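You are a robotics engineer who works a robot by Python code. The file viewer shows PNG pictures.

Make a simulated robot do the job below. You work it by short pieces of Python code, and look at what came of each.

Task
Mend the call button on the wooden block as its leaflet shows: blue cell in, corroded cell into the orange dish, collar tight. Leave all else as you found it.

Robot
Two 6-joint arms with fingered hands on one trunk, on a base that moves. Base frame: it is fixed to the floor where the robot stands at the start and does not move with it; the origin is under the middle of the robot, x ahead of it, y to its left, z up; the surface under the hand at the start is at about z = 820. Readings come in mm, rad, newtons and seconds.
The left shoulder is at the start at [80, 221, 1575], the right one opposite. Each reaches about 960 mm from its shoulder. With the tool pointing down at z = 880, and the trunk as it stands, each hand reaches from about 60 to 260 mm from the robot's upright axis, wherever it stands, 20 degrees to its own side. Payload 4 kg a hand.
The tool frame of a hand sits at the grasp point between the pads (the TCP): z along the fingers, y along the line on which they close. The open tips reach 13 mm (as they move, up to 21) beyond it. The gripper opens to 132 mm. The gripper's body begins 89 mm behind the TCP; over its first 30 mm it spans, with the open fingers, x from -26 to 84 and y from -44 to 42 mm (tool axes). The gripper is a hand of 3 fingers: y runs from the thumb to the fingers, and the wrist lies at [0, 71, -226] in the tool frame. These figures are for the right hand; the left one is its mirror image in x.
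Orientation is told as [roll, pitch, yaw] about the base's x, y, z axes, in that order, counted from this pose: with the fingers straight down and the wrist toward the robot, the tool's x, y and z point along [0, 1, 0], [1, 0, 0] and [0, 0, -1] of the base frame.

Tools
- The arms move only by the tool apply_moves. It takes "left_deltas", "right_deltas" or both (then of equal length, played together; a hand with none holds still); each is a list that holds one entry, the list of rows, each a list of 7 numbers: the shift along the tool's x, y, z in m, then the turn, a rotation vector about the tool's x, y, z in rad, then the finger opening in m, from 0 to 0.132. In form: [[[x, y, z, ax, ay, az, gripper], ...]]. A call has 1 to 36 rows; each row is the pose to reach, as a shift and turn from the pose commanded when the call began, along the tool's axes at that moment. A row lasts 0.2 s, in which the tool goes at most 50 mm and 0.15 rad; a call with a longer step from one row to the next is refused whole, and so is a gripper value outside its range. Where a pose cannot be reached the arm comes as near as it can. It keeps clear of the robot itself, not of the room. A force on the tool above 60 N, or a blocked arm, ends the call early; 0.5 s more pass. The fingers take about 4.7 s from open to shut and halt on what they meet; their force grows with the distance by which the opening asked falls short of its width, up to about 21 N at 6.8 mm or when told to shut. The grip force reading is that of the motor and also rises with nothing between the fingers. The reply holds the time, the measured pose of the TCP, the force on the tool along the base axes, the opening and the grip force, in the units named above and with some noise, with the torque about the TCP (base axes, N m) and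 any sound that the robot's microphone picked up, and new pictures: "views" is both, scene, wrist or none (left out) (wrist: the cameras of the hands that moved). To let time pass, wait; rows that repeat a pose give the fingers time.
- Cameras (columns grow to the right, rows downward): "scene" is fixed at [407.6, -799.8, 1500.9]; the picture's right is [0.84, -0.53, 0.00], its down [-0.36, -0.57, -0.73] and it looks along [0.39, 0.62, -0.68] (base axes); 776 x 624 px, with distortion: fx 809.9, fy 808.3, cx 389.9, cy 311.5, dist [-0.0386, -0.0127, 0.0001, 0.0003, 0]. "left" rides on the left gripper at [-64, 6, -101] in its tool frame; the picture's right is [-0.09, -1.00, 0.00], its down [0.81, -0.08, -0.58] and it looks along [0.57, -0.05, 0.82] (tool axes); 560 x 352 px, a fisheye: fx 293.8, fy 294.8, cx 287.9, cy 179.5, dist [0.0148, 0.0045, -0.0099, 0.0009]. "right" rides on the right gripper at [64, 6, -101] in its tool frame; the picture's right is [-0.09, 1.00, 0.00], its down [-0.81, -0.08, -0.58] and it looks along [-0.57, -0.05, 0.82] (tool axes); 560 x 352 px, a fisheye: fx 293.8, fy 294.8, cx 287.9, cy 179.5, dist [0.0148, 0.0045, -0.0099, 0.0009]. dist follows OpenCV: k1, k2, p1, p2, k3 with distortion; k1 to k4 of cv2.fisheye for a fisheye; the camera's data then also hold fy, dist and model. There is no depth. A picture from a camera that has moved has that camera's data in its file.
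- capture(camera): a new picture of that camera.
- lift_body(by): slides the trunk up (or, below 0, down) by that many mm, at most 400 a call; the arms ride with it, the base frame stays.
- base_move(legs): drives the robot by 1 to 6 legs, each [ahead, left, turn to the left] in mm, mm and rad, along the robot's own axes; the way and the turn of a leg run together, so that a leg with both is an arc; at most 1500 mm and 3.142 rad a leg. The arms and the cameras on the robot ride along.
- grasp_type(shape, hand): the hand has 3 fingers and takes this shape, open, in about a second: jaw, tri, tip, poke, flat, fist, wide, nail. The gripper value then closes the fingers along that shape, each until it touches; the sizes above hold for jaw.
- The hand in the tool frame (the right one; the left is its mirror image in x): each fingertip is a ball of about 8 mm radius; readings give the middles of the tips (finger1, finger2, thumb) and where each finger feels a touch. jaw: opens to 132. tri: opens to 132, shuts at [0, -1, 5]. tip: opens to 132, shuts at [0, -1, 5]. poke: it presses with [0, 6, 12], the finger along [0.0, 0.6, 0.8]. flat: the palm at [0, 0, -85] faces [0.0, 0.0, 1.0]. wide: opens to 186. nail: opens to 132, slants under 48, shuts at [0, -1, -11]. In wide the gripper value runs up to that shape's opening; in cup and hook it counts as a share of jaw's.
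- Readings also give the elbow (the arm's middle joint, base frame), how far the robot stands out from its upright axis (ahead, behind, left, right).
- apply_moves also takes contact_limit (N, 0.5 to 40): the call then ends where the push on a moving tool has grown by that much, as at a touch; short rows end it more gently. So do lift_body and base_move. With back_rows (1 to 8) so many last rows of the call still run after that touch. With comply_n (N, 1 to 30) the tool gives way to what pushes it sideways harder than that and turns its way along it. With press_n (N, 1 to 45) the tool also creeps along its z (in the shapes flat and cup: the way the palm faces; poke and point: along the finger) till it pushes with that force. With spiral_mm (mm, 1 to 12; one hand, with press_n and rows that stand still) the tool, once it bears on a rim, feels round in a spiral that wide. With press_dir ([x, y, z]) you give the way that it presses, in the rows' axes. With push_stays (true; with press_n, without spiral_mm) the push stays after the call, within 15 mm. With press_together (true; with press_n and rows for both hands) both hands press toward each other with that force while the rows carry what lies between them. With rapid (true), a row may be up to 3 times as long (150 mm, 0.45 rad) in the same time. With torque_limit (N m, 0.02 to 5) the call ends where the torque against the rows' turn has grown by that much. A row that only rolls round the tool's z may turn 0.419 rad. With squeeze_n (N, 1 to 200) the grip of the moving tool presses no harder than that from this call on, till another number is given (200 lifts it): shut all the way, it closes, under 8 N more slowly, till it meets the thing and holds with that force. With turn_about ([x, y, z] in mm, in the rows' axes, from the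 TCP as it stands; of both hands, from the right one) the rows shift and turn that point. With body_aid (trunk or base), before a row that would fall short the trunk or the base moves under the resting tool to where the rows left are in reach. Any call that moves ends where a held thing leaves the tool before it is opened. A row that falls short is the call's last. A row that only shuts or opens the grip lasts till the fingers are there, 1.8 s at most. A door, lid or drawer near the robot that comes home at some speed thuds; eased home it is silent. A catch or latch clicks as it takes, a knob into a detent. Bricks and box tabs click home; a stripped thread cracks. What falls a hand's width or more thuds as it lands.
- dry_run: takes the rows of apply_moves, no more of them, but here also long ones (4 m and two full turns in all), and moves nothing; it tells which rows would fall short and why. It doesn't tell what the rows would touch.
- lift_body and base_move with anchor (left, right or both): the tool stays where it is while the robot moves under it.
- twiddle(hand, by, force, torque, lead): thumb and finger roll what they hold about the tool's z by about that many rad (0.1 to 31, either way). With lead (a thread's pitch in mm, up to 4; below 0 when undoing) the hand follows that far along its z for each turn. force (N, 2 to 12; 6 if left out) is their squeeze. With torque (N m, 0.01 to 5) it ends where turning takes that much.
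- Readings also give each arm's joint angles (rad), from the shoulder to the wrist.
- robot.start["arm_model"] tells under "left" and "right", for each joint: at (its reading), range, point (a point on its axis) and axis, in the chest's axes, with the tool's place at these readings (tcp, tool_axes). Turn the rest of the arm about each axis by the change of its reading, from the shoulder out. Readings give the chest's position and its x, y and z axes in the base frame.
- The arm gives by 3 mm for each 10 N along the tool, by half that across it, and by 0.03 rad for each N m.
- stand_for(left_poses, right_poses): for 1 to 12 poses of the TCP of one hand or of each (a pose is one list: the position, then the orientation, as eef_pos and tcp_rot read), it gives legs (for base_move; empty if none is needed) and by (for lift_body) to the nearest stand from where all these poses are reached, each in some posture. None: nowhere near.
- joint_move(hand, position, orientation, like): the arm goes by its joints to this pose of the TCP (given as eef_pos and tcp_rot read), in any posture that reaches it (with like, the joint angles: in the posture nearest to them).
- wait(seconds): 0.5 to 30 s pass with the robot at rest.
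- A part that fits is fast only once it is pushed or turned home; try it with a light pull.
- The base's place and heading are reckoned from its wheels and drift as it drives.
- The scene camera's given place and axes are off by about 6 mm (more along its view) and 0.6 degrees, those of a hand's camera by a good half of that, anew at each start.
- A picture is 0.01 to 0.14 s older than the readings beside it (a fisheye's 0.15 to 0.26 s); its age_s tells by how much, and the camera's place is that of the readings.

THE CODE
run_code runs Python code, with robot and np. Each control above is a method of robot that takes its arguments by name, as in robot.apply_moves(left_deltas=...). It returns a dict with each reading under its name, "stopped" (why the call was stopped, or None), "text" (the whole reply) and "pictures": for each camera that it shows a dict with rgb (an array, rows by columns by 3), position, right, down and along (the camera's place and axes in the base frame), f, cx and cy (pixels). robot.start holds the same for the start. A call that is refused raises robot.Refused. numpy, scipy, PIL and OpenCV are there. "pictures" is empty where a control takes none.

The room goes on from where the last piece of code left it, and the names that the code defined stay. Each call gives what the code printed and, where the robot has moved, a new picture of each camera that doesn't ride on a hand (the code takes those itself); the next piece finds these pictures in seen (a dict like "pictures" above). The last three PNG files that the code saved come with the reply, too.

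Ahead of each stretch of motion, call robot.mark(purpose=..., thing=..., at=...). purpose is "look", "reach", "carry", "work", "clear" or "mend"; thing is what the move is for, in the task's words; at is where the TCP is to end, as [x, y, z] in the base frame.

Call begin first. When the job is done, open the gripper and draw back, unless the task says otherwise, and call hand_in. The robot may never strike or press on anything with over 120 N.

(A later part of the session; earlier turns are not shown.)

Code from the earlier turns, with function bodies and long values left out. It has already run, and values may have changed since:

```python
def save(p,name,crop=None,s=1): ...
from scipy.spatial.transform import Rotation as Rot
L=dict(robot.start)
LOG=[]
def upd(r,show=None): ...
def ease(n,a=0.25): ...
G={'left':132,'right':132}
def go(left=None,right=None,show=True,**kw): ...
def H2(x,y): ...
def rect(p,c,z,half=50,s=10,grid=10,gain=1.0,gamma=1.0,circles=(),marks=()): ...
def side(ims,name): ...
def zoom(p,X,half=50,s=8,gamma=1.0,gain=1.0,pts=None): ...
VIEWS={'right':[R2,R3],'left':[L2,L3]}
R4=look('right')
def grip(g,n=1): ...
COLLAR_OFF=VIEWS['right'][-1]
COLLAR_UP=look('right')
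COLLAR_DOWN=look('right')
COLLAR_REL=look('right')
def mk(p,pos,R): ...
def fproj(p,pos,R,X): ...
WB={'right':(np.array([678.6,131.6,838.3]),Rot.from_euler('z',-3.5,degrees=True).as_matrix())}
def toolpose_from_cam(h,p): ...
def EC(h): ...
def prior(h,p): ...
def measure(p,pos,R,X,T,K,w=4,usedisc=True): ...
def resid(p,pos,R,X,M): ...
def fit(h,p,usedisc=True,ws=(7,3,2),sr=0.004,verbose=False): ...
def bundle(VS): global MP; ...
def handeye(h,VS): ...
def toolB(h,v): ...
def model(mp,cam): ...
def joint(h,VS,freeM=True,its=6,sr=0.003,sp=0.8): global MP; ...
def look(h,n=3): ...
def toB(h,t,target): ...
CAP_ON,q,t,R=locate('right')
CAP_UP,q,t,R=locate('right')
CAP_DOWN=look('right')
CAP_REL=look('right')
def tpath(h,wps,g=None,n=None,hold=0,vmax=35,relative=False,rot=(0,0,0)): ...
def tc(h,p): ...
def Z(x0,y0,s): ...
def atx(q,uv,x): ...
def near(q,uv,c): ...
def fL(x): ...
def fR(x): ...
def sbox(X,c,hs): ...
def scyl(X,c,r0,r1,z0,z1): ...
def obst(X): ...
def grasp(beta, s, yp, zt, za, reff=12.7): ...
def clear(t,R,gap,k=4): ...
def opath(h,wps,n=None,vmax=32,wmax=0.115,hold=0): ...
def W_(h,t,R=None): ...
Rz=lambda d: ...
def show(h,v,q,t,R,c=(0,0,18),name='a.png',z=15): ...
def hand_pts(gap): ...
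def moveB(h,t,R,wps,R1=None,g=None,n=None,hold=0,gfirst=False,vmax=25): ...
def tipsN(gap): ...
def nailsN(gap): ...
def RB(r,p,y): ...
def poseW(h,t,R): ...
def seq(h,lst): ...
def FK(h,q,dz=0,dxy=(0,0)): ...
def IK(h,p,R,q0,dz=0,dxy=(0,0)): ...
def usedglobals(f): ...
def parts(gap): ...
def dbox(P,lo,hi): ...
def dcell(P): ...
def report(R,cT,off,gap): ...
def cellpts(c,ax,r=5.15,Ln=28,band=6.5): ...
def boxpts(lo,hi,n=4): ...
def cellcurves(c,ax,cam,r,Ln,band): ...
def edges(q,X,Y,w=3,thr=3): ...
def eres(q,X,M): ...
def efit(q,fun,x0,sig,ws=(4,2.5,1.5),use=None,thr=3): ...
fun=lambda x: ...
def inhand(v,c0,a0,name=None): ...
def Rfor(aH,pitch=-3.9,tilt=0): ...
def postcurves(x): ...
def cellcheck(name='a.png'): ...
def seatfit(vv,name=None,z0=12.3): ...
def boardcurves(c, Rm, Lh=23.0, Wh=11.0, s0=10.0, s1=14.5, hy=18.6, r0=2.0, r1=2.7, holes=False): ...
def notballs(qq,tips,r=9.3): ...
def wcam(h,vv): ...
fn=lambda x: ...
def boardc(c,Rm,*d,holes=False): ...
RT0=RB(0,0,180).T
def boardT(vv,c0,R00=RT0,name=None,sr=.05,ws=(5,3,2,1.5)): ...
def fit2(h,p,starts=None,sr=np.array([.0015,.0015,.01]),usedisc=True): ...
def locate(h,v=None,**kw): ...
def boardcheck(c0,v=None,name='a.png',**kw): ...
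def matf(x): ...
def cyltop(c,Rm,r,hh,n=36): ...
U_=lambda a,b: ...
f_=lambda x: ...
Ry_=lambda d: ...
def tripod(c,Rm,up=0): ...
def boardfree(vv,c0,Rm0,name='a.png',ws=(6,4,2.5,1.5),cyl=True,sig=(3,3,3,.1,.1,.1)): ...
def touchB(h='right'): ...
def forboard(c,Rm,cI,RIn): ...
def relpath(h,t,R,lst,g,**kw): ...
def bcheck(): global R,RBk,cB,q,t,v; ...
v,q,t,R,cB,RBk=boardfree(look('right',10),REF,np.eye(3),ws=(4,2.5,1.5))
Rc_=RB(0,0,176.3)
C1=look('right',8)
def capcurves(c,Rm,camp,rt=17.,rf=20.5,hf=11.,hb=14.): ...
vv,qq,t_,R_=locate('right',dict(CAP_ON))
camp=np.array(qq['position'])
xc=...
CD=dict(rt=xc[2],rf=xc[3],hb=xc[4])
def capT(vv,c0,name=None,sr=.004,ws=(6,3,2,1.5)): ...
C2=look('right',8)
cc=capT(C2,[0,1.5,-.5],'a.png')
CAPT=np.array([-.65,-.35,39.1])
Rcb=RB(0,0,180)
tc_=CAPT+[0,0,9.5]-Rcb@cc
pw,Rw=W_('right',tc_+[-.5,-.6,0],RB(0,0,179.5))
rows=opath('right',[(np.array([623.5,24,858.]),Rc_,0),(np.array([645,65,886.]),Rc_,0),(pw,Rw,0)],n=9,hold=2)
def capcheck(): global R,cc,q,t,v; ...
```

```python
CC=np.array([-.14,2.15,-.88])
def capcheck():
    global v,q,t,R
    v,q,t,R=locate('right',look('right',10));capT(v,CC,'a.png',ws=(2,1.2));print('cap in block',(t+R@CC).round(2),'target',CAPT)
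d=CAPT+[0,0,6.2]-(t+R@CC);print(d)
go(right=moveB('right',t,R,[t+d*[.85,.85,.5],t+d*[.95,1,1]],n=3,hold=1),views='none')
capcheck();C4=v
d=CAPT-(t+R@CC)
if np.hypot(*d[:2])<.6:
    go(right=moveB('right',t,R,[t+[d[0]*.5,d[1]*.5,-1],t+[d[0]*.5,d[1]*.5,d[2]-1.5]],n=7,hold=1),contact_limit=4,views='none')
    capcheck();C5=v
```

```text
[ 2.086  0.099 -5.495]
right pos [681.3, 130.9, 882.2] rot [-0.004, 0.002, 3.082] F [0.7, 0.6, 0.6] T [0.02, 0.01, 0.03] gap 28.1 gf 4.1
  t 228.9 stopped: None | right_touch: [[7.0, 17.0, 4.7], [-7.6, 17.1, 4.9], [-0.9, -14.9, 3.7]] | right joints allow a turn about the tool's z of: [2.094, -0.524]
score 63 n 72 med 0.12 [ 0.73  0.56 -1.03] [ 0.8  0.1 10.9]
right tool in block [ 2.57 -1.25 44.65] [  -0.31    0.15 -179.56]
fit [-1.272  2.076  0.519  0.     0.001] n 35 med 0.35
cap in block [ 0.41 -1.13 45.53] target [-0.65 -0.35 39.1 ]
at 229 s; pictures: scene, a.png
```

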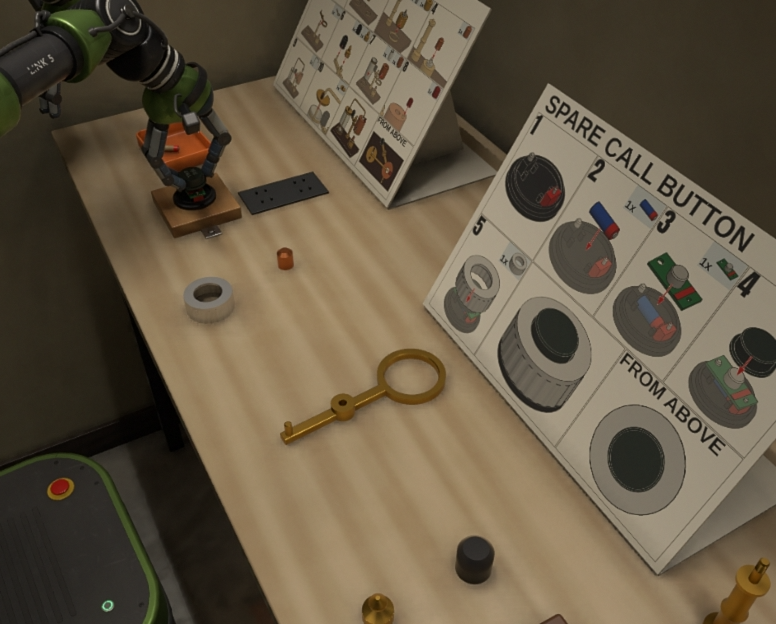

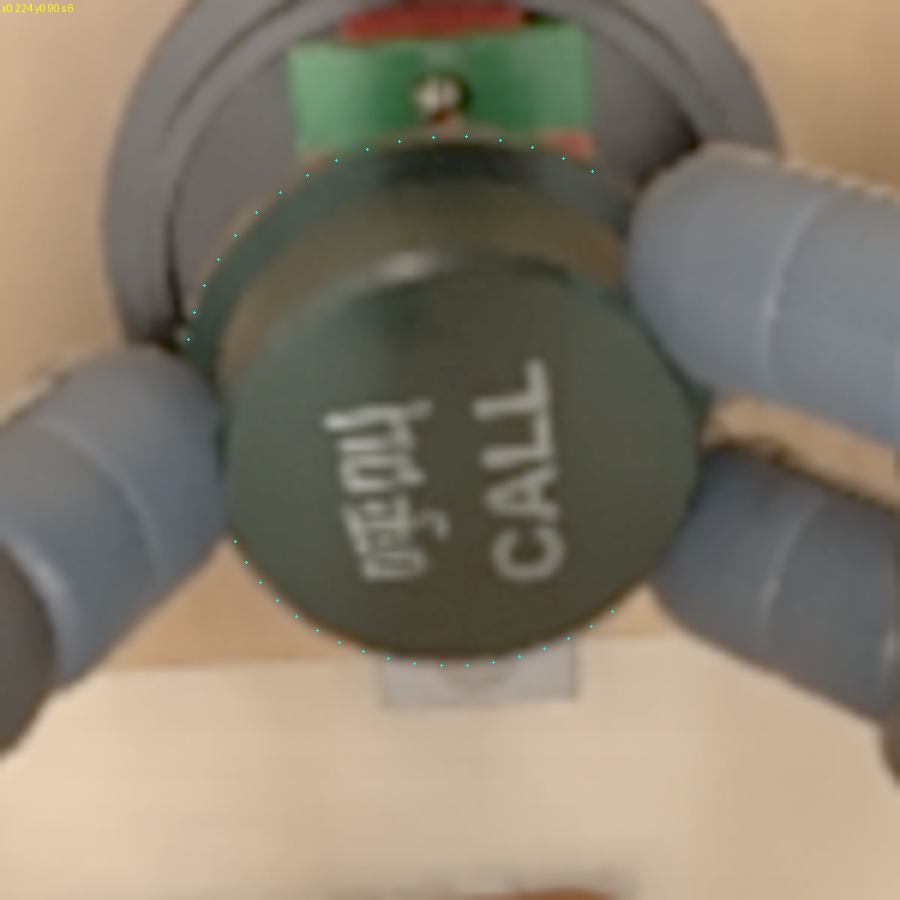

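```python
go(right=moveB('right',t,R,[t+[-.7,.5,-.8]],n=2,hold=1),views='none')
capcheck();C4=v
d=CAPT-(t+R@CC)
if np.hypot(*d[:2])<.75:
    go(right=moveB('right',t,R,[t+[d[0]*.3,d[1]*.3,-1],t+[d[0]*.3,d[1]*.3,d[2]-1.5]],n=7,hold=1),contact_limit=4,views='none')
    capcheck();C5=v
```

```text
right pos [680.8, 133.2, 881.6] rot [-0.004, 0.002, 3.082] F [0.0, 0.7, 0.2] T [0.0, 0.02, -0.03] gap 28.1 gf 4.3
  t 229.5 stopped: None | right_touch: [[8.7, 17.0, 5.3], [-7.3, 17.2, 4.9], [-0.6, -14.9, 3.9]] | right joints allow a turn about the tool's z of: [2.094, -0.524]
score 61 n 72 med 0.12 [ 0.74 -0.08 -0.21] [ 1.2 -0.1 10.4]
right tool in block [ 1.98 -1.7  43.6 ] [  -0.25    0.06 -179.54]
fit [-1.631  1.967  1.023 -0.     0.001] n 34 med 0.27
cap in block [-0.17 -1.58 44.48] target [-0.65 -0.35 39.1 ]
at 230 s; pictures: scene, a.png
```

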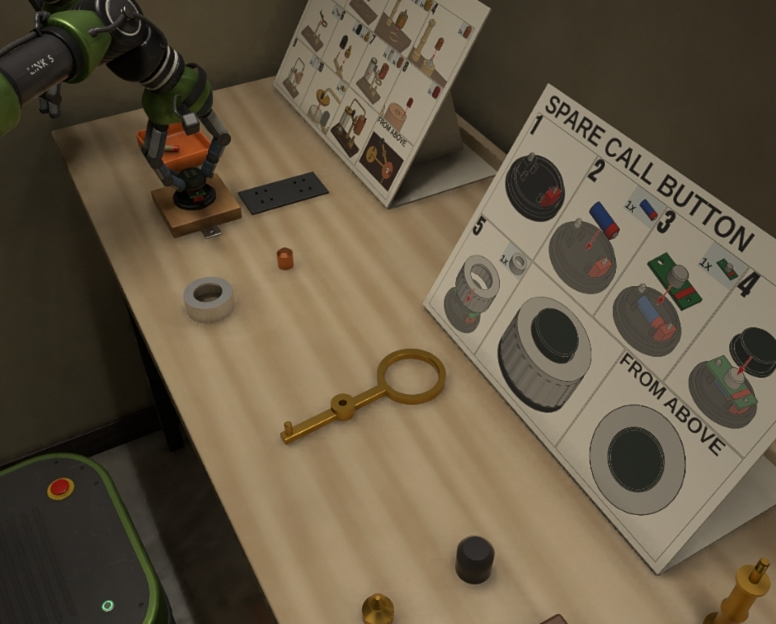

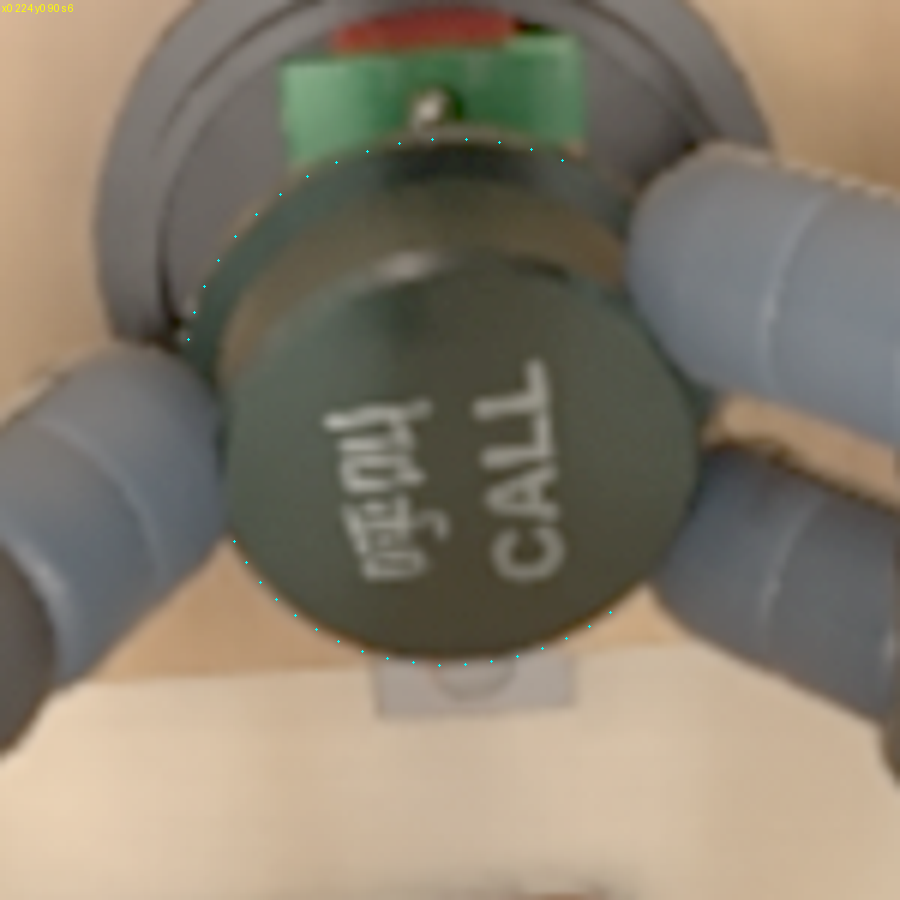

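```python
r_=robot.capture(camera='right');print(r_['text'][:600]);print(C4['position'],r_['pictures']['right']['position'])
upd(robot.wait(seconds=.5),'right');capcheck();print(v['position'])
```

```text
taken
[671.6  67.2 983.2] [671.6  67.2 983.2]
right pos [680.9, 133.4, 881.7] rot [-0.004, 0.002, 3.082] F [0.4, 0.3, 0.3] T [-0.02, -0.02, 0.03] gap 28.1 gf 4.1
  t 230.0 stopped: None | left_mean force: [-0.15, 0.11, -0.01] | right_mean force: [0.25, -0.09, 0.17] | right_touch: [[7.6, 17.5, 5.3], [-8.0, 16.9, 5.0], [-1.0, -15.3, 4.1]]
score 62 n 74 med 0.11 [ 0.82  0.77 -0.67] [ 0.9 -0.2 10.4]
right tool in block [ 2.08 -0.73 43.15] [  -0.27    0.07 -179.54]
fit [-1.373  1.997  0.708 -0.     0.   ] n 34 med 0.32
cap in block [-0.07 -0.61 44.03] target [-0.65 -0.35 39.1 ]
[671.6  67.3 983.2]
at 230 s; pictures: scene, a.png
```

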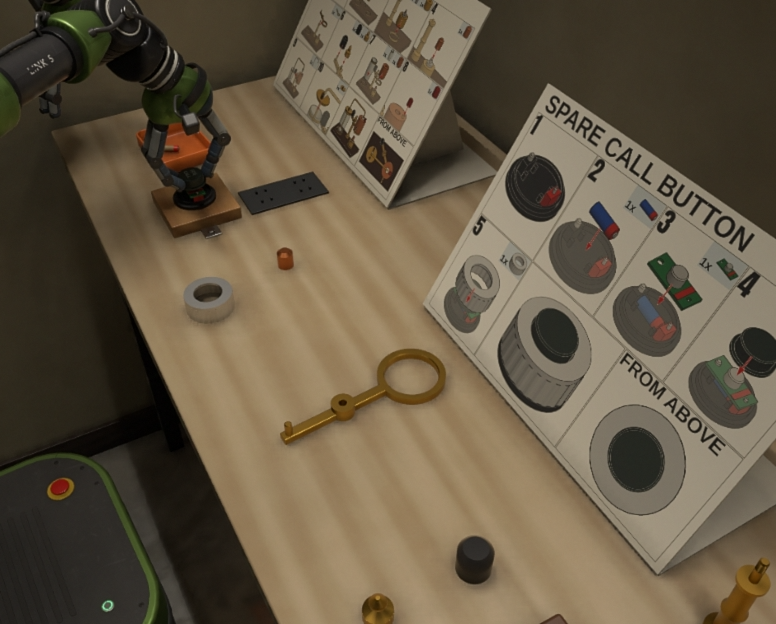

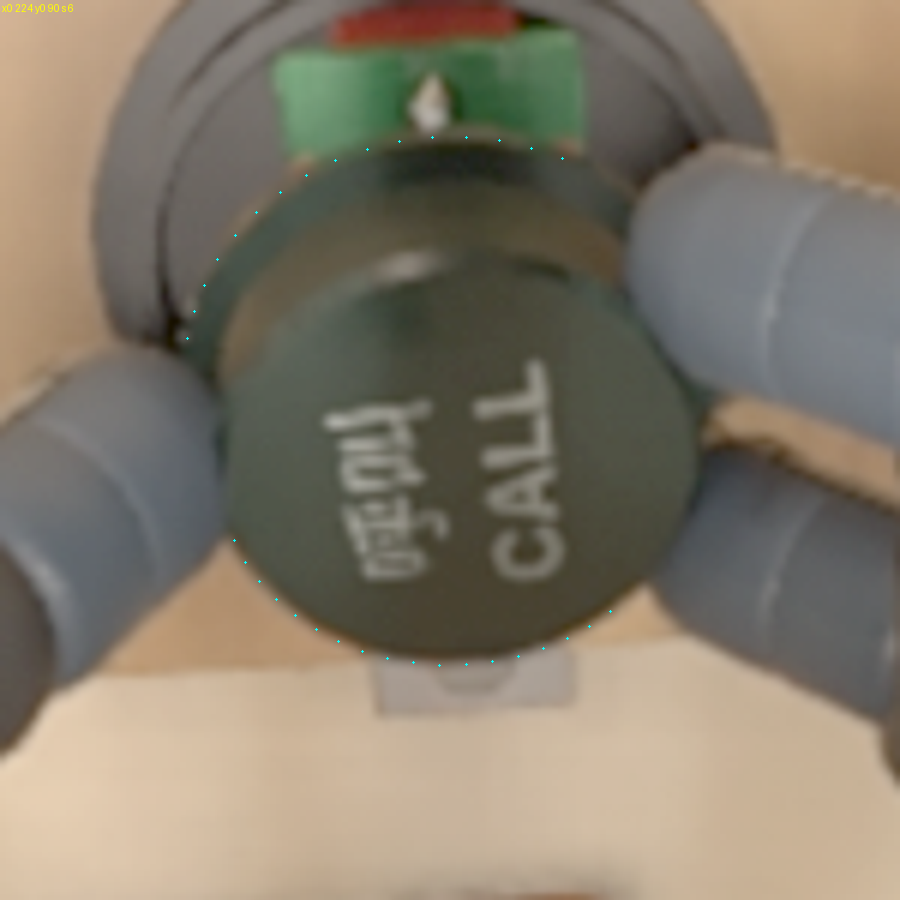

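```python
go(right=moveB('right',t,R,[t+[-.3,.15,-.6],t+[-.3,.2,-6.5]],n=7,hold=1),contact_limit=4,views='none')
capcheck();C5=v
side([zoom(k,(300,160),80,4,gamma=.5,gain=1.15) for k in(CAP_ON,C5)],'b.png')
```

```text
right pos [681.1, 132.0, 876.2] rot [-0.004, 0.002, 3.082] F [-0.7, -0.5, 2.9] T [0.0, 0.01, 0.01] gap 28.8 gf 5.8
  t 232.1 stopped: None | right_touch: [[7.8, 16.6, 5.4], [-7.7, 16.8, 4.3], [-0.9, -14.7, 4.1]] | right joints allow a turn about the tool's z of: [5.411, -0.524]
score 58 n 70 med 0.12 [ 0.93  0.01 -0.48] [ 1.3 -0.2  7.6]
right tool in block [ 1.92 -0.23 37.75] [  -0.25    0.25 -179.61]
fit [-0.014  1.693 -1.852 -0.001  0.   ] n 34 med 0.21
cap in block [-0.23 -0.11 38.63] target [-0.65 -0.35 39.1 ]
at 232 s; pictures: scene, a.png, b.png
```

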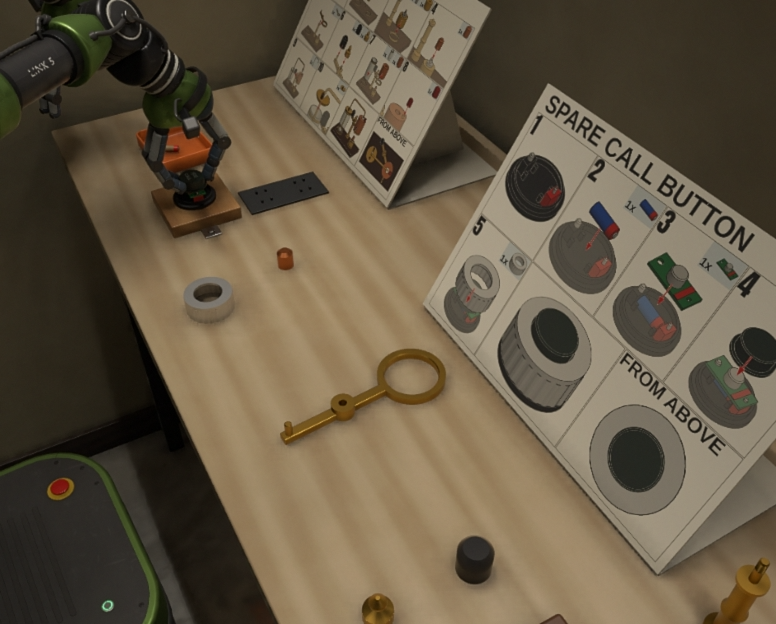

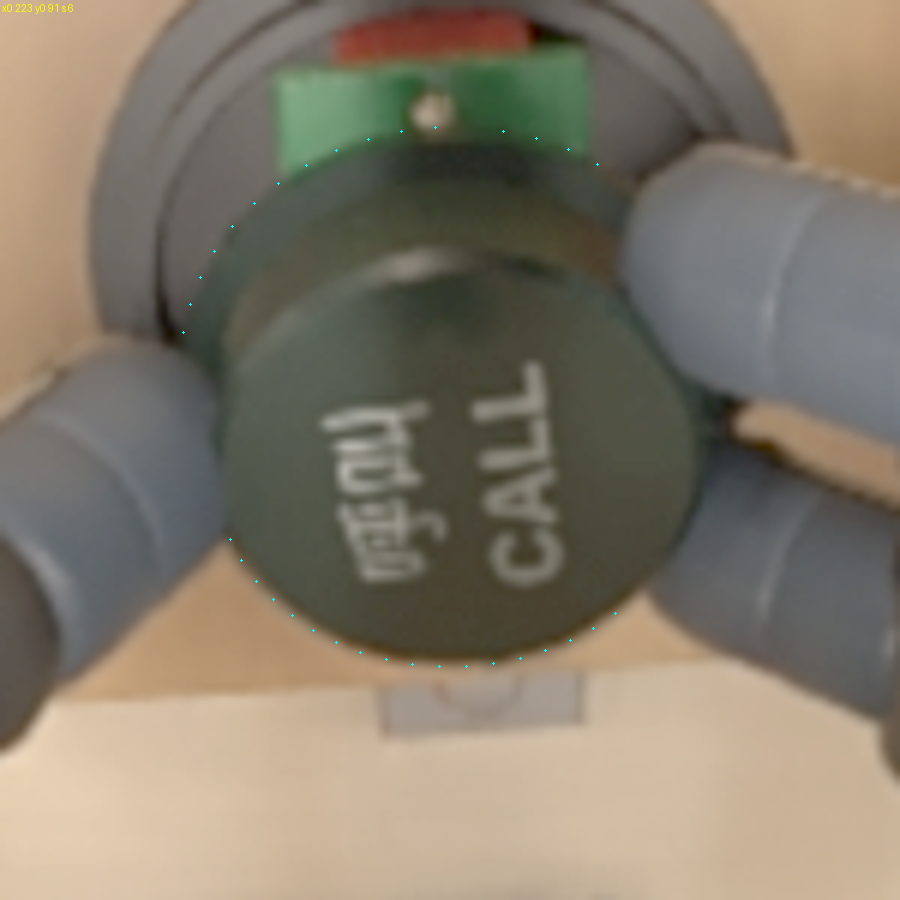

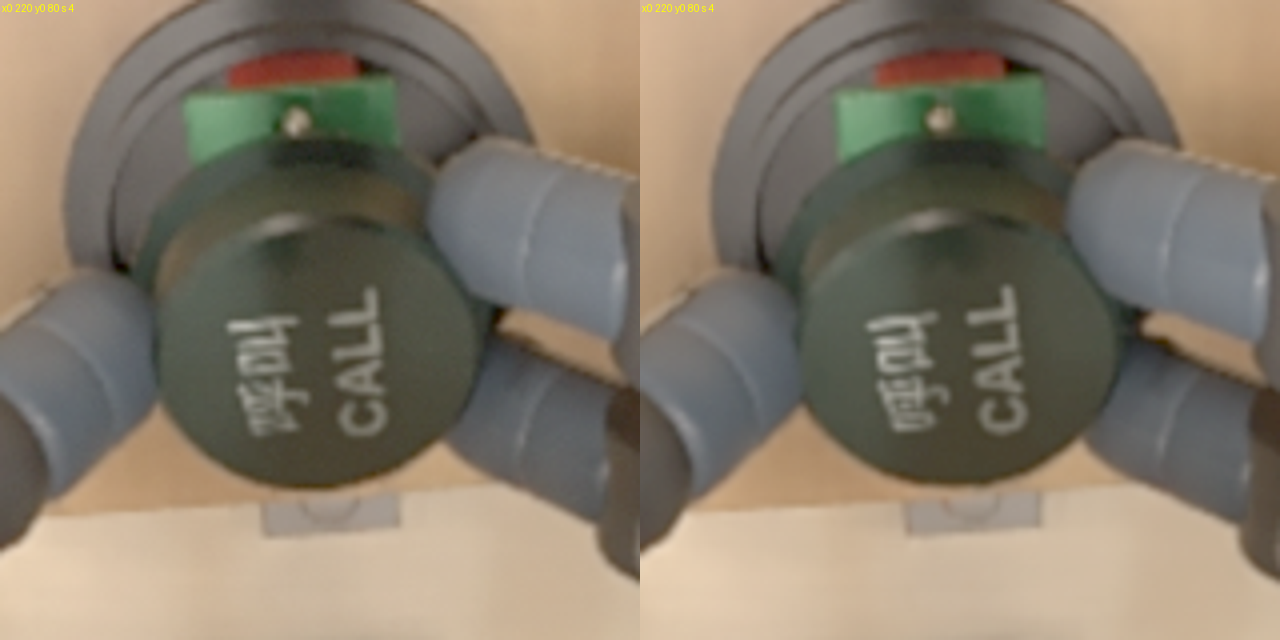

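```python
robot.mark(purpose='clear',thing='cap',at=[float(a) for a in W_('right',(0,-3,63))])
rows=grip(40,1)+moveB('right',t,R,[t+[0,0,12],np.array([1,-2,63.])],n=5,hold=1)
rows=[r[:6]+[min(40+5*i,65)/1000] for i,r in enumerate(rows)]
go(right=rows,views='none')
v,q,t,R=locate('right',look('right',10));C6=v
ref=[w_ for w_ in VIEWS['right'] if w_.get('t')==63.1][0];ref,qr,tr_,Rr_=locate('right',dict(ref))
print(t+R@capT(C6,R.T@(CAPT-t)),tr_+Rr_@capT(ref,Rr_.T@(CAPT-tr_)))
side([rect(k,(0,0),38,34,10,5,gamma=.5,gain=1.15) for k in(qr,q)],'a.png')
LP3=look('left',10);refl=[w_ for w_ in VIEWS['left'] if w_.get('t')==59.4][0]
side([zoom(k,(249,294),28,12,gamma=.45,gain=1.2) for k in(refl,LP3)],'b.png')
for e in LOG:
    if 'right_eef_pos' in e and 15<e['t']<62: print(e['t'],(WB['right'][1].T@(np.array(e['right_eef_pos'])-WB['right'][0])).round(1),np.degrees(e['right_tcp_rot']).round(1),e['right_finger_gap'],e['right_finger_force'],e['right_wrist_force'],e['right_ft_torque'],e.get('right_touch'),e.get('stopped'))
side([zoom(k,(290,165),115,2,gamma=.6,gain=1.1) for k in(COLLAR_OFF,COLLAR_UP,COLLAR_REL)],'c.png')
```

```text
right pos [680.6, 129.9, 899.7] rot [-0.004, 0.002, 3.08] F [-0.2, 0.0, 0.5] T [0.04, -0.01, 0.02] gap 64.5 gf 0.1
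  t 234.4 stopped: None | right joints allow a turn about the tool's z of: [1.745, -0.524]
score 95 n 107 med 0.10 [ 1.02 -0.27 -2.55] [ 1.2 -0.3 10.2]
right tool in block [ 1.4  -1.9  59.32] [  -0.31    0.13 -179.57]
score 90 n 99 med 0.08 [ 0.15  0.02 -0.77] [ 0.4 -0.2  9.7]
right tool in block [ 1.79 -1.52 61.68] [  -0.22   -0.17 -179.92]
fit [-1.639  1.093 19.626 -0.     0.001] n 44 med 0.23
fit [-0.83   1.88  21.733  0.     0.001] n 45 med 0.18
[ 0.336 -0.159 39.704] [-0.159 -0.61  39.953]
16.0 [-0.7 -0.6 22.4] [  -0.2   -0.2 -117.7] 52.1 7.9 [0.6, 0.8, -0.5] [0.03, -0.06, -0.01] [[8.7, 28.4, 4.9], [-9.1, 28.8, 4.4], [0.1, -28.1, 3.5]] None
18.5 [-2.   1.  21.2] [ -0.1  -0.1 -58.2] 51.5 21.0 [0.2, -1.4, -0.2] [-0.1, -0.08, -0.08] [[9.6, 28.8, 4.8], [-10.0, 29.4, 4.4], [-0.1, -27.6, 2.4]] None
21.2 [-1.5 -2.6 22.3] [ 0.3  0.1 66.9] 51.5 21.0 [1.4, -1.7, -4.0] [0.11, -0.06, -0.03] [[9.2, 28.4, 4.8], [-10.4, 28.5, 4.6], [-0.1, -28.7, 3.5]] None
24.0 [ 0.  -0.5 23.5] [   0.2   -0.2 -170.7] 51.5 21.1 [1.1, 0.9, -3.9] [-0.01, 0.07, -0.02] [[8.9, 28.6, 4.6], [-10.6, 28.4, 3.9], [-0.5, -29.0, 3.4]] None
29.7 [ 0.8  0.7 23.9] [  -0.2    0.3 -118. ] 66.2 0.0 [-0.1, -0.6, -0.4] [-0.02, 0.03, -0.01] None None
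31.1 [ 0.7  0.8 23.6] [  -0.1   -0.1 -117.9] 51.6 21.0 [2.1, -0.1, 0.6] [-0.08, 0.06, -0.04] [[9.7, 29.4, 5.3], [-8.8, 30.2, 5.4], [-0.5, -26.8, 3.0]] None
33.6 [-2.1 -1.4 26.1] [-0.1  0.1  2.2] 51.3 20.9 [-1.1, 1.5, -4.3] [0.02, -0.06, -0.05] [[9.3, 29.2, 4.5], [-8.8, 27.9, 4.9], [-0.5, -28.2, 4.0]] None
36.0 [ 0.4 -1.2 25.7] [  0.5   0.2 127.5] 51.4 21.0 [-4.1, -1.4, -3.6] [0.06, 0.05, -0.06] [[9.9, 29.4, 4.9], [-9.0, 30.3, 4.6], [-0.5, -27.5, 3.8]] None
37.7 [ 0.8 -1.3 26.3] [   0.2   -0.1 -170.7] 51.4 20.8 [-0.5, 0.8, -4.5] [0.03, 0.04, -0.06] [[10.2, 29.3, 5.4], [-9.3, 30.5, 4.8], [-1.0, -28.3, 4.6]] None
45.0 [-0.8  1.9 27.1] [  -0.1   -0.2 -117.6] 51.6 20.9 [0.5, 1.4, 0.0] [-0.06, 0.05, 0.07] [[10.3, 30.1, 5.2], [-10.2, 28.9, 5.1], [0.7, -26.8, 3.9]] None
47.4 [-2.6 -1.1 26.6] [ 0.  -0.1  2. ] 51.6 20.5 [-0.6, -0.1, -1.0] [-0.02, -0.08, -0.03] [[9.4, 30.2, 5.2], [-10.1, 29.0, 4.6], [0.5, -28.0, 4.2]] None
48.6 [-2.6 -0.9 26.6] [-0.1 -0.2  1.9] 51.5 20.8 [-3.2, -2.5, -0.3] [0.0, -0.09, -0.03] [[8.8, 30.0, 4.4], [-9.6, 29.1, 5.5], [0.4, -27.8, 4.2]] stopped in row 3 (right hand): the force on the tool changed by as much as was asked; the commanded pose now lies on the row's line, as far along as the tool got
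50.6 [-1.2 -2.  29. ] [ 0.1 -0.1 96.9] 51.5 21.5 [0.5, -3.3, -8.2] [0.12, 0.02, -0.04] [[9.5, 28.6, 4.5], [-9.7, 28.6, 4.9], [0.1, -28.1, 3.6]] None
52.6 [ 1.5 -0.3 31.9] [   0.    -0.1 -170.6] 51.5 21.3 [-0.7, 0.8, -0.2] [0.01, 0.0, 0.02] [[9.2, 29.8, 5.3], [-10.1, 28.5, 5.0], [0.8, -27.0, 3.8]] None
54.9 [ 1.  -1.  69.8] [   0.1   -0.2 -170.8] 51.5 21.3 [-0.4, -0.5, 0.4] [0.0, 0.02, -0.01] [[8.5, 30.7, 6.0], [-9.9, 28.6, 5.4], [0.8, -28.1, 4.6]] None
57.4 [ -51.8 -204.9    7.7] [  0.1   0.3 150.1] 51.6 20.7 [0.1, 0.3, -0.3] [-0.05, 0.0, -0.03] [[8.8, 30.0, 4.4], [-10.1, 28.0, 4.3], [0.8, -27.5, 4.0]] None
59.4 [ -54.  -205.2   -2.3] [  0.1   0.2 150.1] 51.6 21.5 [0.4, 0.6, 0.6] [-0.02, 0.03, -0.01] [[8.8, 29.6, 5.0], [-9.8, 29.1, 4.9], [0.9, -28.6, 4.3]] stopped in row 8 (right hand): the force on the tool changed by as much as was asked; the commanded pose now lies on the row's line, as far along as the tool got
60.5 [ -54.1 -205.2   -2.2] [  0.1   0.3 150.1] 68.8 0.0 [0.5, 0.0, -0.4] [-0.02, -0.04, 0.01] None None
at 234 s; pictures: scene, a.png, b.png, c.png
```

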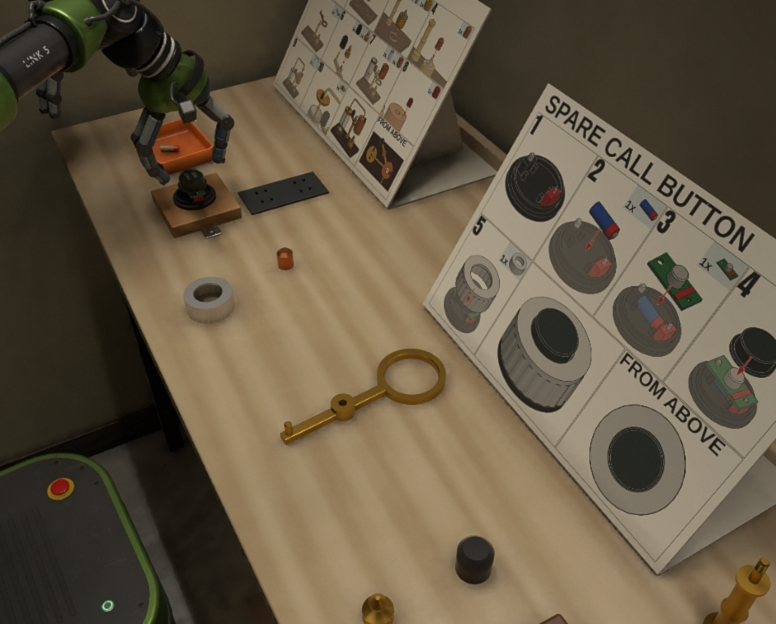

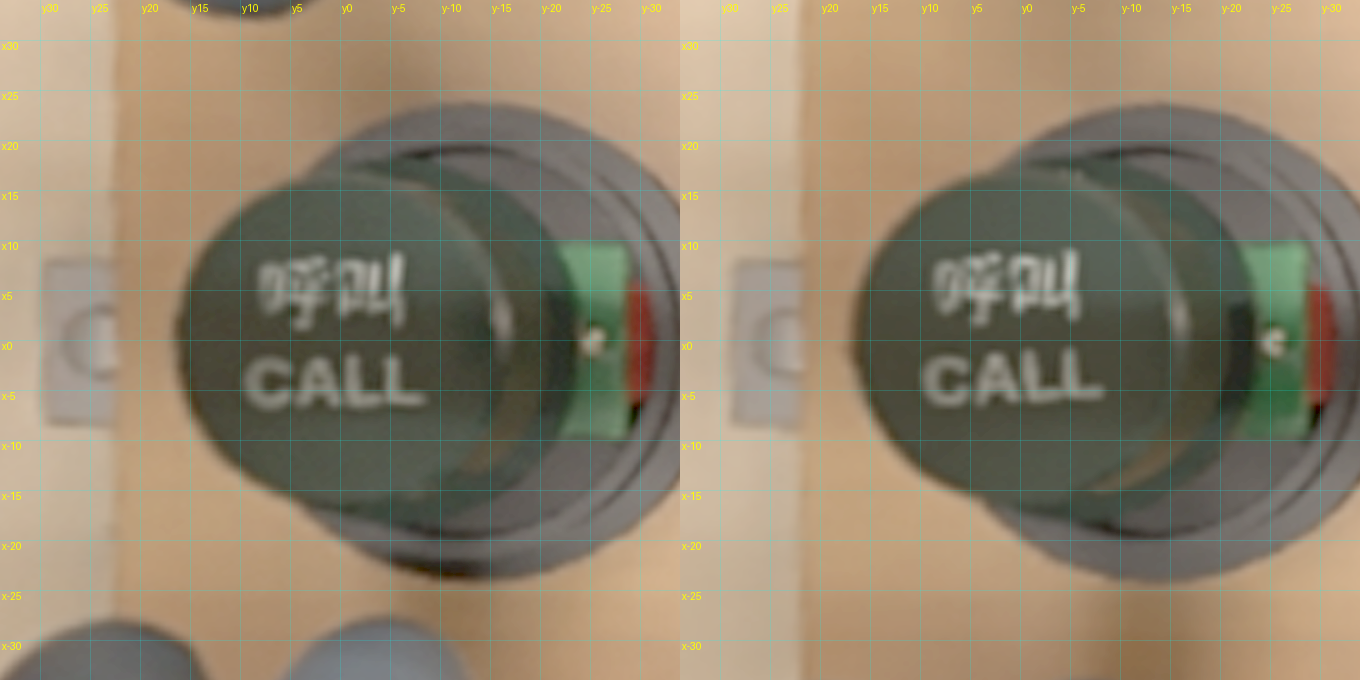

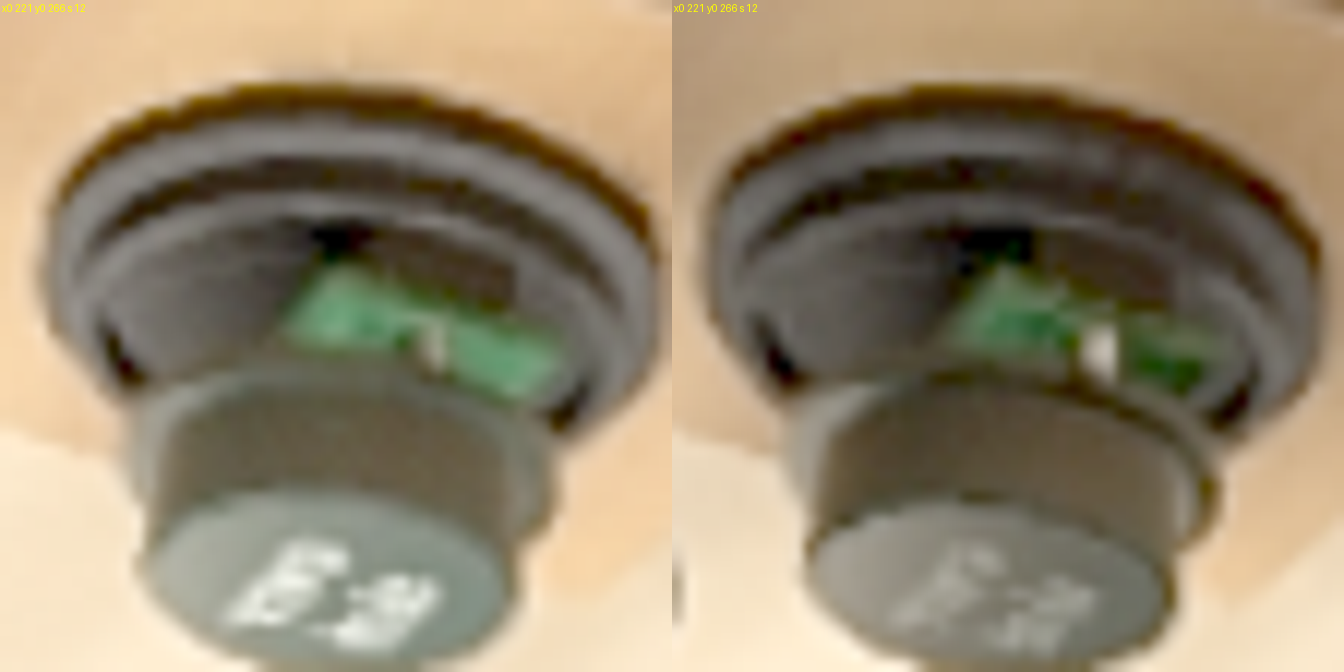

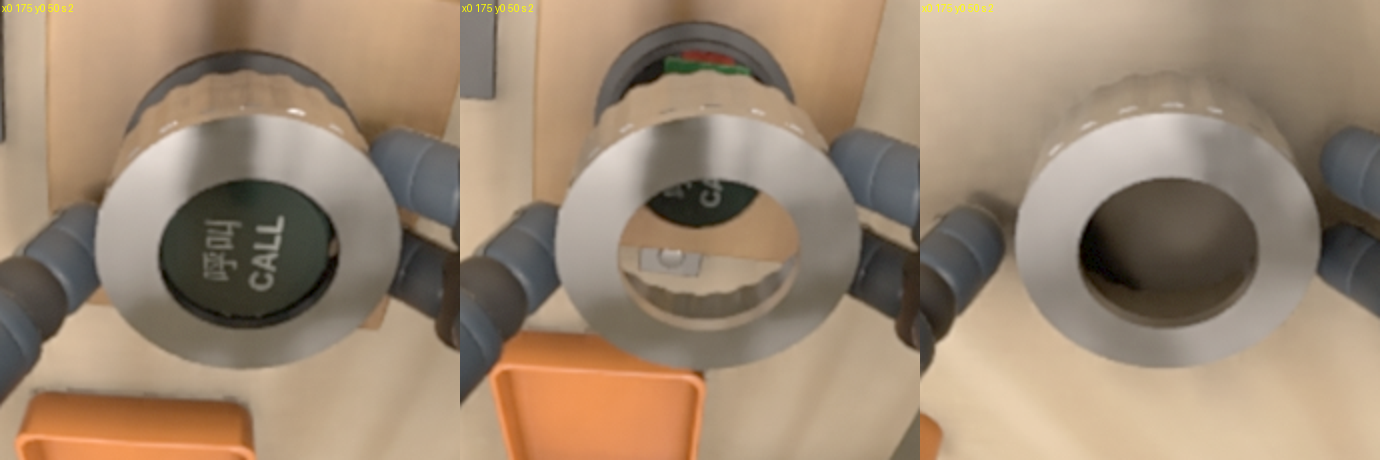

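```python
robot.mark(purpose='reach',thing='collar',at=[613.9,-69.2,837.])
rows=opath('right',[(np.array([650,45,899.]),RB(0,0,166),70),(np.array([613.9,-69.2,868.]),RB(0,0,150),72)],n=10,hold=2)
go(right=rows,views='none')
K1=look('right',8)
def colcurves(c,Rm,camp,ro=30.,ri=17.5):
    cl=Rm.T@(camp-c);a0=np.arctan2(cl[1],cl[0]);f=lambda th,r:c+np.c_[r*np.cos(th),r*np.sin(th),0*th]@Rm.T
    far=a0+np.pi+np.linspace(-1.6,1.6,31);nr=a0+np.linspace(-1.7,1.7,25);n2=a0+np.linspace(-1.2,1.2,17);f2=a0+np.pi+np.linspace(-1.2,1.2,13)
    A_=[(far,ro),(nr,ri),(n2,ro),(f2,ri)]
    return np.vstack([f(a,r) for a,r in A_]),np.vstack([f(a+.01,r) for a,r in A_]),np.concatenate([np.full(len(a),i) for i,(a,r) in enumerate(A_)])
ims=[];res=[]
for nm,vv in [('R4',R4)]+[(w_['t'],w_) for w_ in VIEWS['right'] if 't' in w_ and w_['t']<53]:
    try:
        vv,qq,t_,R_=locate('right',dict(vv));camp=np.array(qq['position'])
        xx,M=efit(qq,lambda x:colcurves(np.array([0,0,x[0]]),np.eye(3),camp,x[1],x[2]),[32.5 if nm=='R4' else t_[2]+10,29.5,17.5],[3,1,1],ws=(6,3,2,1.5))
        res.append((nm,t_.round(1),xx.round(2)));ims.append(zoom(qq,(0,0,30),100,2,gamma=.6,pts=colcurves(np.array([0,0,xx[0]]),np.eye(3),camp,*xx[1:])[0]))
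    except Exception as e: print(nm,e)
for r in res:print(r)
side(ims[:3],'b.png');save(K1,'a.png',s=2)
```

```text
right pos [612.9, -69.6, 869.1] rot [-0.002, -0.001, 2.623] F [0.5, 0.1, -0.5] T [-0.03, 0.02, -0.01] gap 69.8 gf 0.0
  t 237.0 stopped: None | left_mean force: [0.13, -0.07, -0.01] | right_mean force: [0.19, 0.17, 0.15] | right joints allow a turn about the tool's z of: [1.571, -0.524]
score 37 n 44 med 0.14 [ 0.13 -0.23  0.36] [-0.2  0.4  8.2]
right tool in block [-0.63  0.22 56.91] [  -0.15   -0.03 -113.94]
fit [31.806 29.954 18.078] n 69 med 0.65
score 37 n 44 med 0.14 [ 0.13 -0.23  0.36] [-0.2  0.4  8.2]
right tool in block [-0.63  0.22 56.91] [  -0.15   -0.03 -113.94]
fit [66.78  29.69  17.401] n 15 med 0.49
score 33 n 39 med 0.09 [ 2.39 -0.03  1.41] [0.1 0.5 7.4]
right tool in block [ 2.63 -0.29 23.86] [  -0.16   -0.14 -113.96]
fit [30.272 30.856 18.426] n 69 med 0.36
score 18 n 24 med 0.15 [ 3.04 -0.26 -0.06] [ -0.1   0.2 -16.8]
right tool in block [ 0.41  1.34 23.01] [  0.04  -0.07 -55.76]
fit [31.434 30.209 18.08 ] n 49 med 0.69
score 42 n 51 med 0.11 [ 0.09 -1.49  0.58] [-0.2 -0.5  9. ]
right tool in block [-0.92 -1.39 23.04] [ 0.34 -0.14 70.76]
fit [32.339 29.909 17.889] n 73 med 0.2
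score 49 n 63 med 0.14 [-0.64  0.69 -0.57] [ 1.5 -0.   1.6]
right tool in block [ 1.23 -0.06 23.89] [   0.16   -0.06 -167.4 ]
fit [32.988 29.903 17.81 ] n 73 med 0.24
score 27 n 34 med 0.14 [ 1.21 -0.14 -0.25] [0.3 0.6 7.8]
right tool in block [ 1.96  1.11 24.61] [  -0.04    0.21 -114.  ]
fit [32.347 30.065 17.935] n 71 med 0.18
score 35 n 46 med 0.13 [ 0.49 -0.33  0.84] [ -1.2  -0.4 -14.6]
right tool in block [-1.31  0.84 25.83] [ 0.12 -0.    4.56]
fit [33.625 29.897 17.846] n 71 med 0.2
score 26 n 34 med 0.13 [-1.66  0.9  -0.54] [  0.2  -0.1 -23.5]
right tool in block [ 0.17 -1.54 25.18] [  0.28   0.05 129.41]
fit [32.603 29.972 17.802] n 76 med 0.42
score 50 n 63 med 0.14 [-1.03 -0.45  0.31] [ 0.8  0.7 -6.8]
right tool in block [ 1.46 -0.84 26.75] [   0.      0.03 -167.69]
fit [34.123 29.972 17.908] n 75 med 0.37
score 28 n 30 med 0.10 [1.47 2.31 0.45] [0.2 0.2 3.7]
right tool in block [ 1.61  1.61 26.56] [   0.06   -0.07 -114.1 ]
fit [33.422 30.024 17.869] n 72 med 0.2
score 35 n 46 med 0.14 [-0.07 -0.18 -0.54] [-1.   0.   5.4]
right tool in block [-1.58  0.27 27.89] [ 0.16 -0.19  5.54]
fit [35.274 29.87  17.835] n 79 med 0.26
score 40 n 55 med 0.16 [-0.39 -0.   -0.56] [-1.8 -0.  10. ]
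right tool in block [-1.56  0.49 27.78] [ 0.06 -0.19  5.77]
fit [34.985 29.923 17.859] n 78 med 0.23
score 34 n 49 med 0.18 [-0.47  1.24 -0.13] [  0.6  -1.3 -22.2]
right tool in block [-0.54 -1.15 28.4 ] [ 0.02 -0.28 98.92]
fit [35.002 30.02  17.947] n 84 med 0.28
score 56 n 67 med 0.14 [-0.67 -0.79  0.41] [ 0.7  0.3 -6.2]
right tool in block [ 1.28  0.65 33.23] [   0.02   -0.01 -167.73]
fit [41.899 29.439 17.5  ] n 85 med 0.36
('R4', array([-0.6,  0.2, 56.9]), array([31.81, 29.95, 18.08]))
(12.5, array([-0.6,  0.2, 56.9]), array([66.78, 29.69, 17.4 ]))
(16.0, array([ 2.6, -0.3, 23.9]), array([30.27, 30.86, 18.43]))
(18.5, array([ 0.4,  1.3, 23. ]), array([31.43, 30.21, 18.08]))
(21.2, array([-0.9, -1.4, 23. ]), array([32.34, 29.91, 17.89]))
(24.0, array([ 1.2, -0.1, 23.9]), array([32.99, 29.9 , 17.81]))
(31.1, array([ 2. ,  1.1, 24.6]), array([32.35, 30.07, 17.93]))
(33.6, array([-1.3,  0.8, 25.8]), array([33.63, 29.9 , 17.85]))
(36.0, array([ 0.2, -1.5, 25.2]), array([32.6 , 29.97, 17.8 ]))
(37.7, array([ 1.5, -0.8, 26.7]), array([34.12, 29.97, 17.91]))
(45.0, array([ 1.6,  1.6, 26.6]), array([33.42, 30.02, 17.87]))
(47.4, array([-1.6,  0.3, 27.9]), array([35.27, 29.87, 17.83]))
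(48.6, array([-1.6,  0.5, 27.8]), array([34.98, 29.92, 17.86]))
(50.6, array([-0.5, -1.2, 28.4]), array([35.  , 30.02, 17.95]))
(52.6, array([ 1.3,  0.6, 33.2]), array([41.9 , 29.44, 17.5 ]))
at 237 s; pictures: scene, b.png, a.png
```

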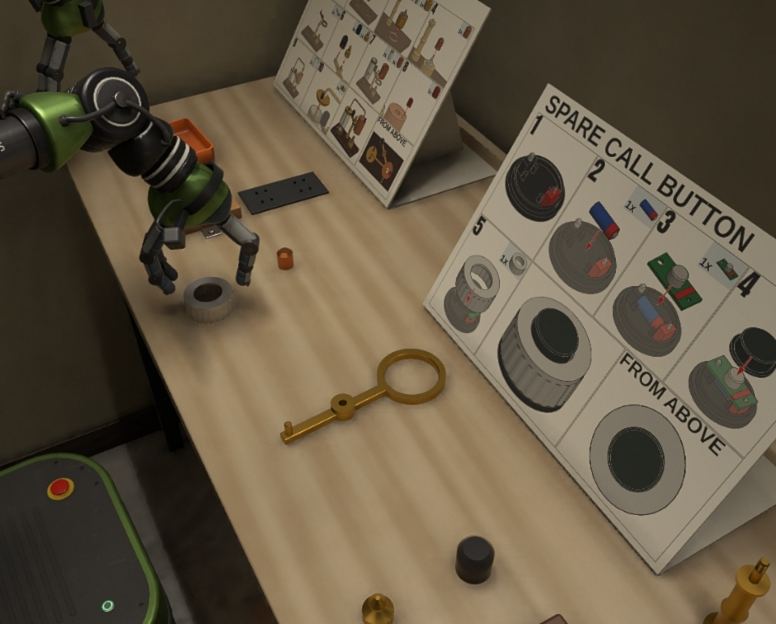

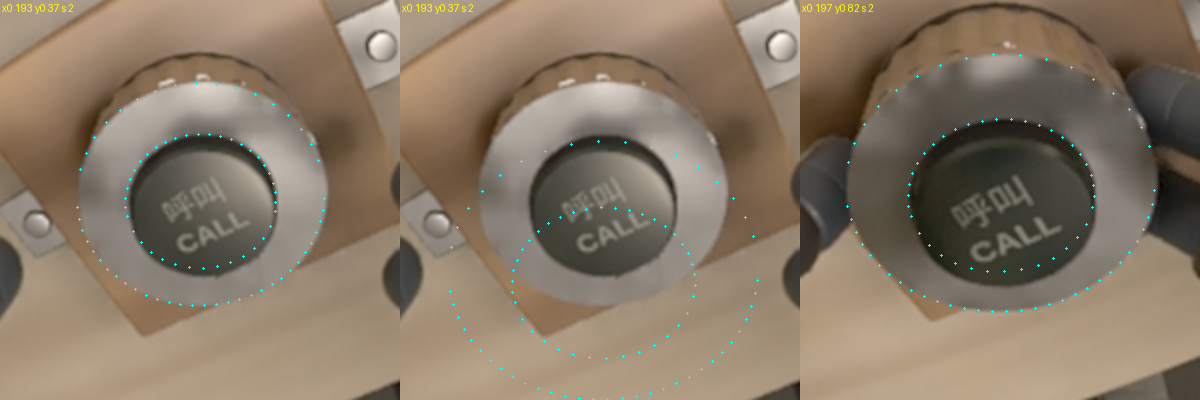

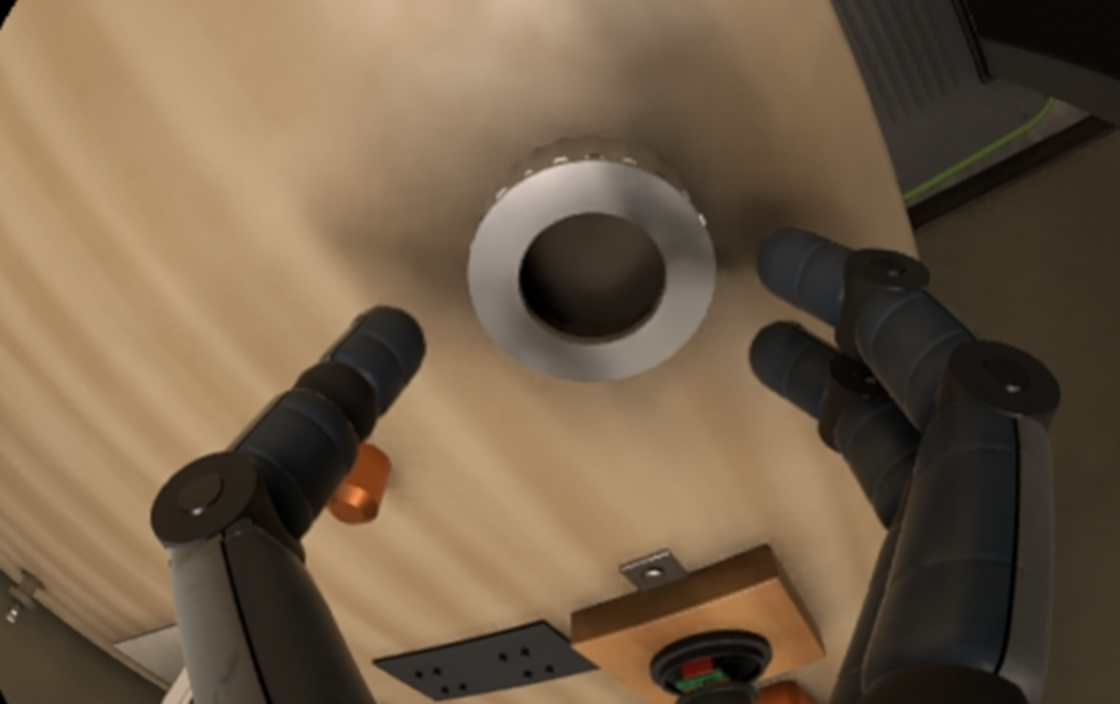

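```python
def colT(vv,c0,name=None,sr=.004,ws=(7,4,2,1.5),inner=True):
    qt=tc('right',vv);cp=np.array(qt['position']);fn=lambda x:colcurves(x[:3],Rot.from_rotvec([x[3],x[4],0]).as_matrix()@RT0,cp,29.95,17.87)
    xx,M=efit(qt,fn,[*c0,0,0],[3,3,3,sr,sr],ws=ws,use=lambda M,K:K<3)
    if name: zoom(qt,xx[:3]+[0,0,6],105,4,gamma=.6,gain=1.1,pts=fn(xx)[0][M[:,0].astype(int)]).save(name)
    return xx[:3]
for k in(COLLAR_OFF,COLLAR_UP,COLLAR_DOWN,COLLAR_REL):colT(k,[0,1.5,-7.4])
ck=colT(K1,[0,1.3,24],'b.png')
d=ck-np.array([0,1.6,-7.6]);print(d);assert abs(d[0])<3 and abs(d[1])<3 and 29<d[2]<34
rows=[[float(a) for a in(d[0]*min(1,2*u)/1000,d[1]*min(1,2*u)/1000,d[2]*u/1000,0,0,0,(70-5*u)/1000)] for u in ease(6)]
go(right=rows,views='none')
go(right=grip(44,2),squeeze_n=200,views='none')
K2=look('right',8);ck=colT(K2,[0,1.5,-7.4],'a.png');print(L['right_fingertips'])
```

```text
fit [-0.602  1.713 -7.384  0.012  0.009] n 72 med 0.11
fit [-0.543  1.695 -7.493  0.015  0.007] n 71 med 0.16
fit [-0.436  1.607 -7.538  0.011 -0.001] n 73 med 0.12
fit [-0.553  1.638 -6.94  -0.     0.001] n 73 med 0.13
fit [-0.181  1.237 25.023  0.006  0.002] n 72 med 0.15
[-0.181 -0.363 32.623]
right pos [614.7, -68.2, 836.0] rot [0.0, -0.001, 2.622] F [0.0, -0.7, 0.7] T [0.02, 0.02, -0.03] gap 65.2 gf 0.0
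  t 238.7 stopped: None | right joints allow a turn about the tool's z of: [1.92, -0.524]
right pos [614.5, -68.3, 835.7] rot [-0.002, -0.001, 2.624] F [0.6, 0.6, 0.0] T [0.01, 0.0, 0.04] gap 51.4 gf 21.3
  t 240.0 stopped: None | left_mean force: [0.22, -0.16, 0.28] | right_mean force: [0.17, 0.01, 0.02] | right_touch: [[10.1, 30.2, 5.2], [-9.5, 28.7, 5.4], [0.6, -26.9, 3.2]] | right joints allow a turn about the tool's z of: [1.92, -0.524]
fit [ 0.432  2.06  -8.827  0.023 -0.006] n 72 med 0.1
[[12.3, 34.6, 4.9], [-12.2, 34.7, 5.3], [0.0, -33.6, 3.0]]
at 240 s; pictures: scene, b.png, a.png
```

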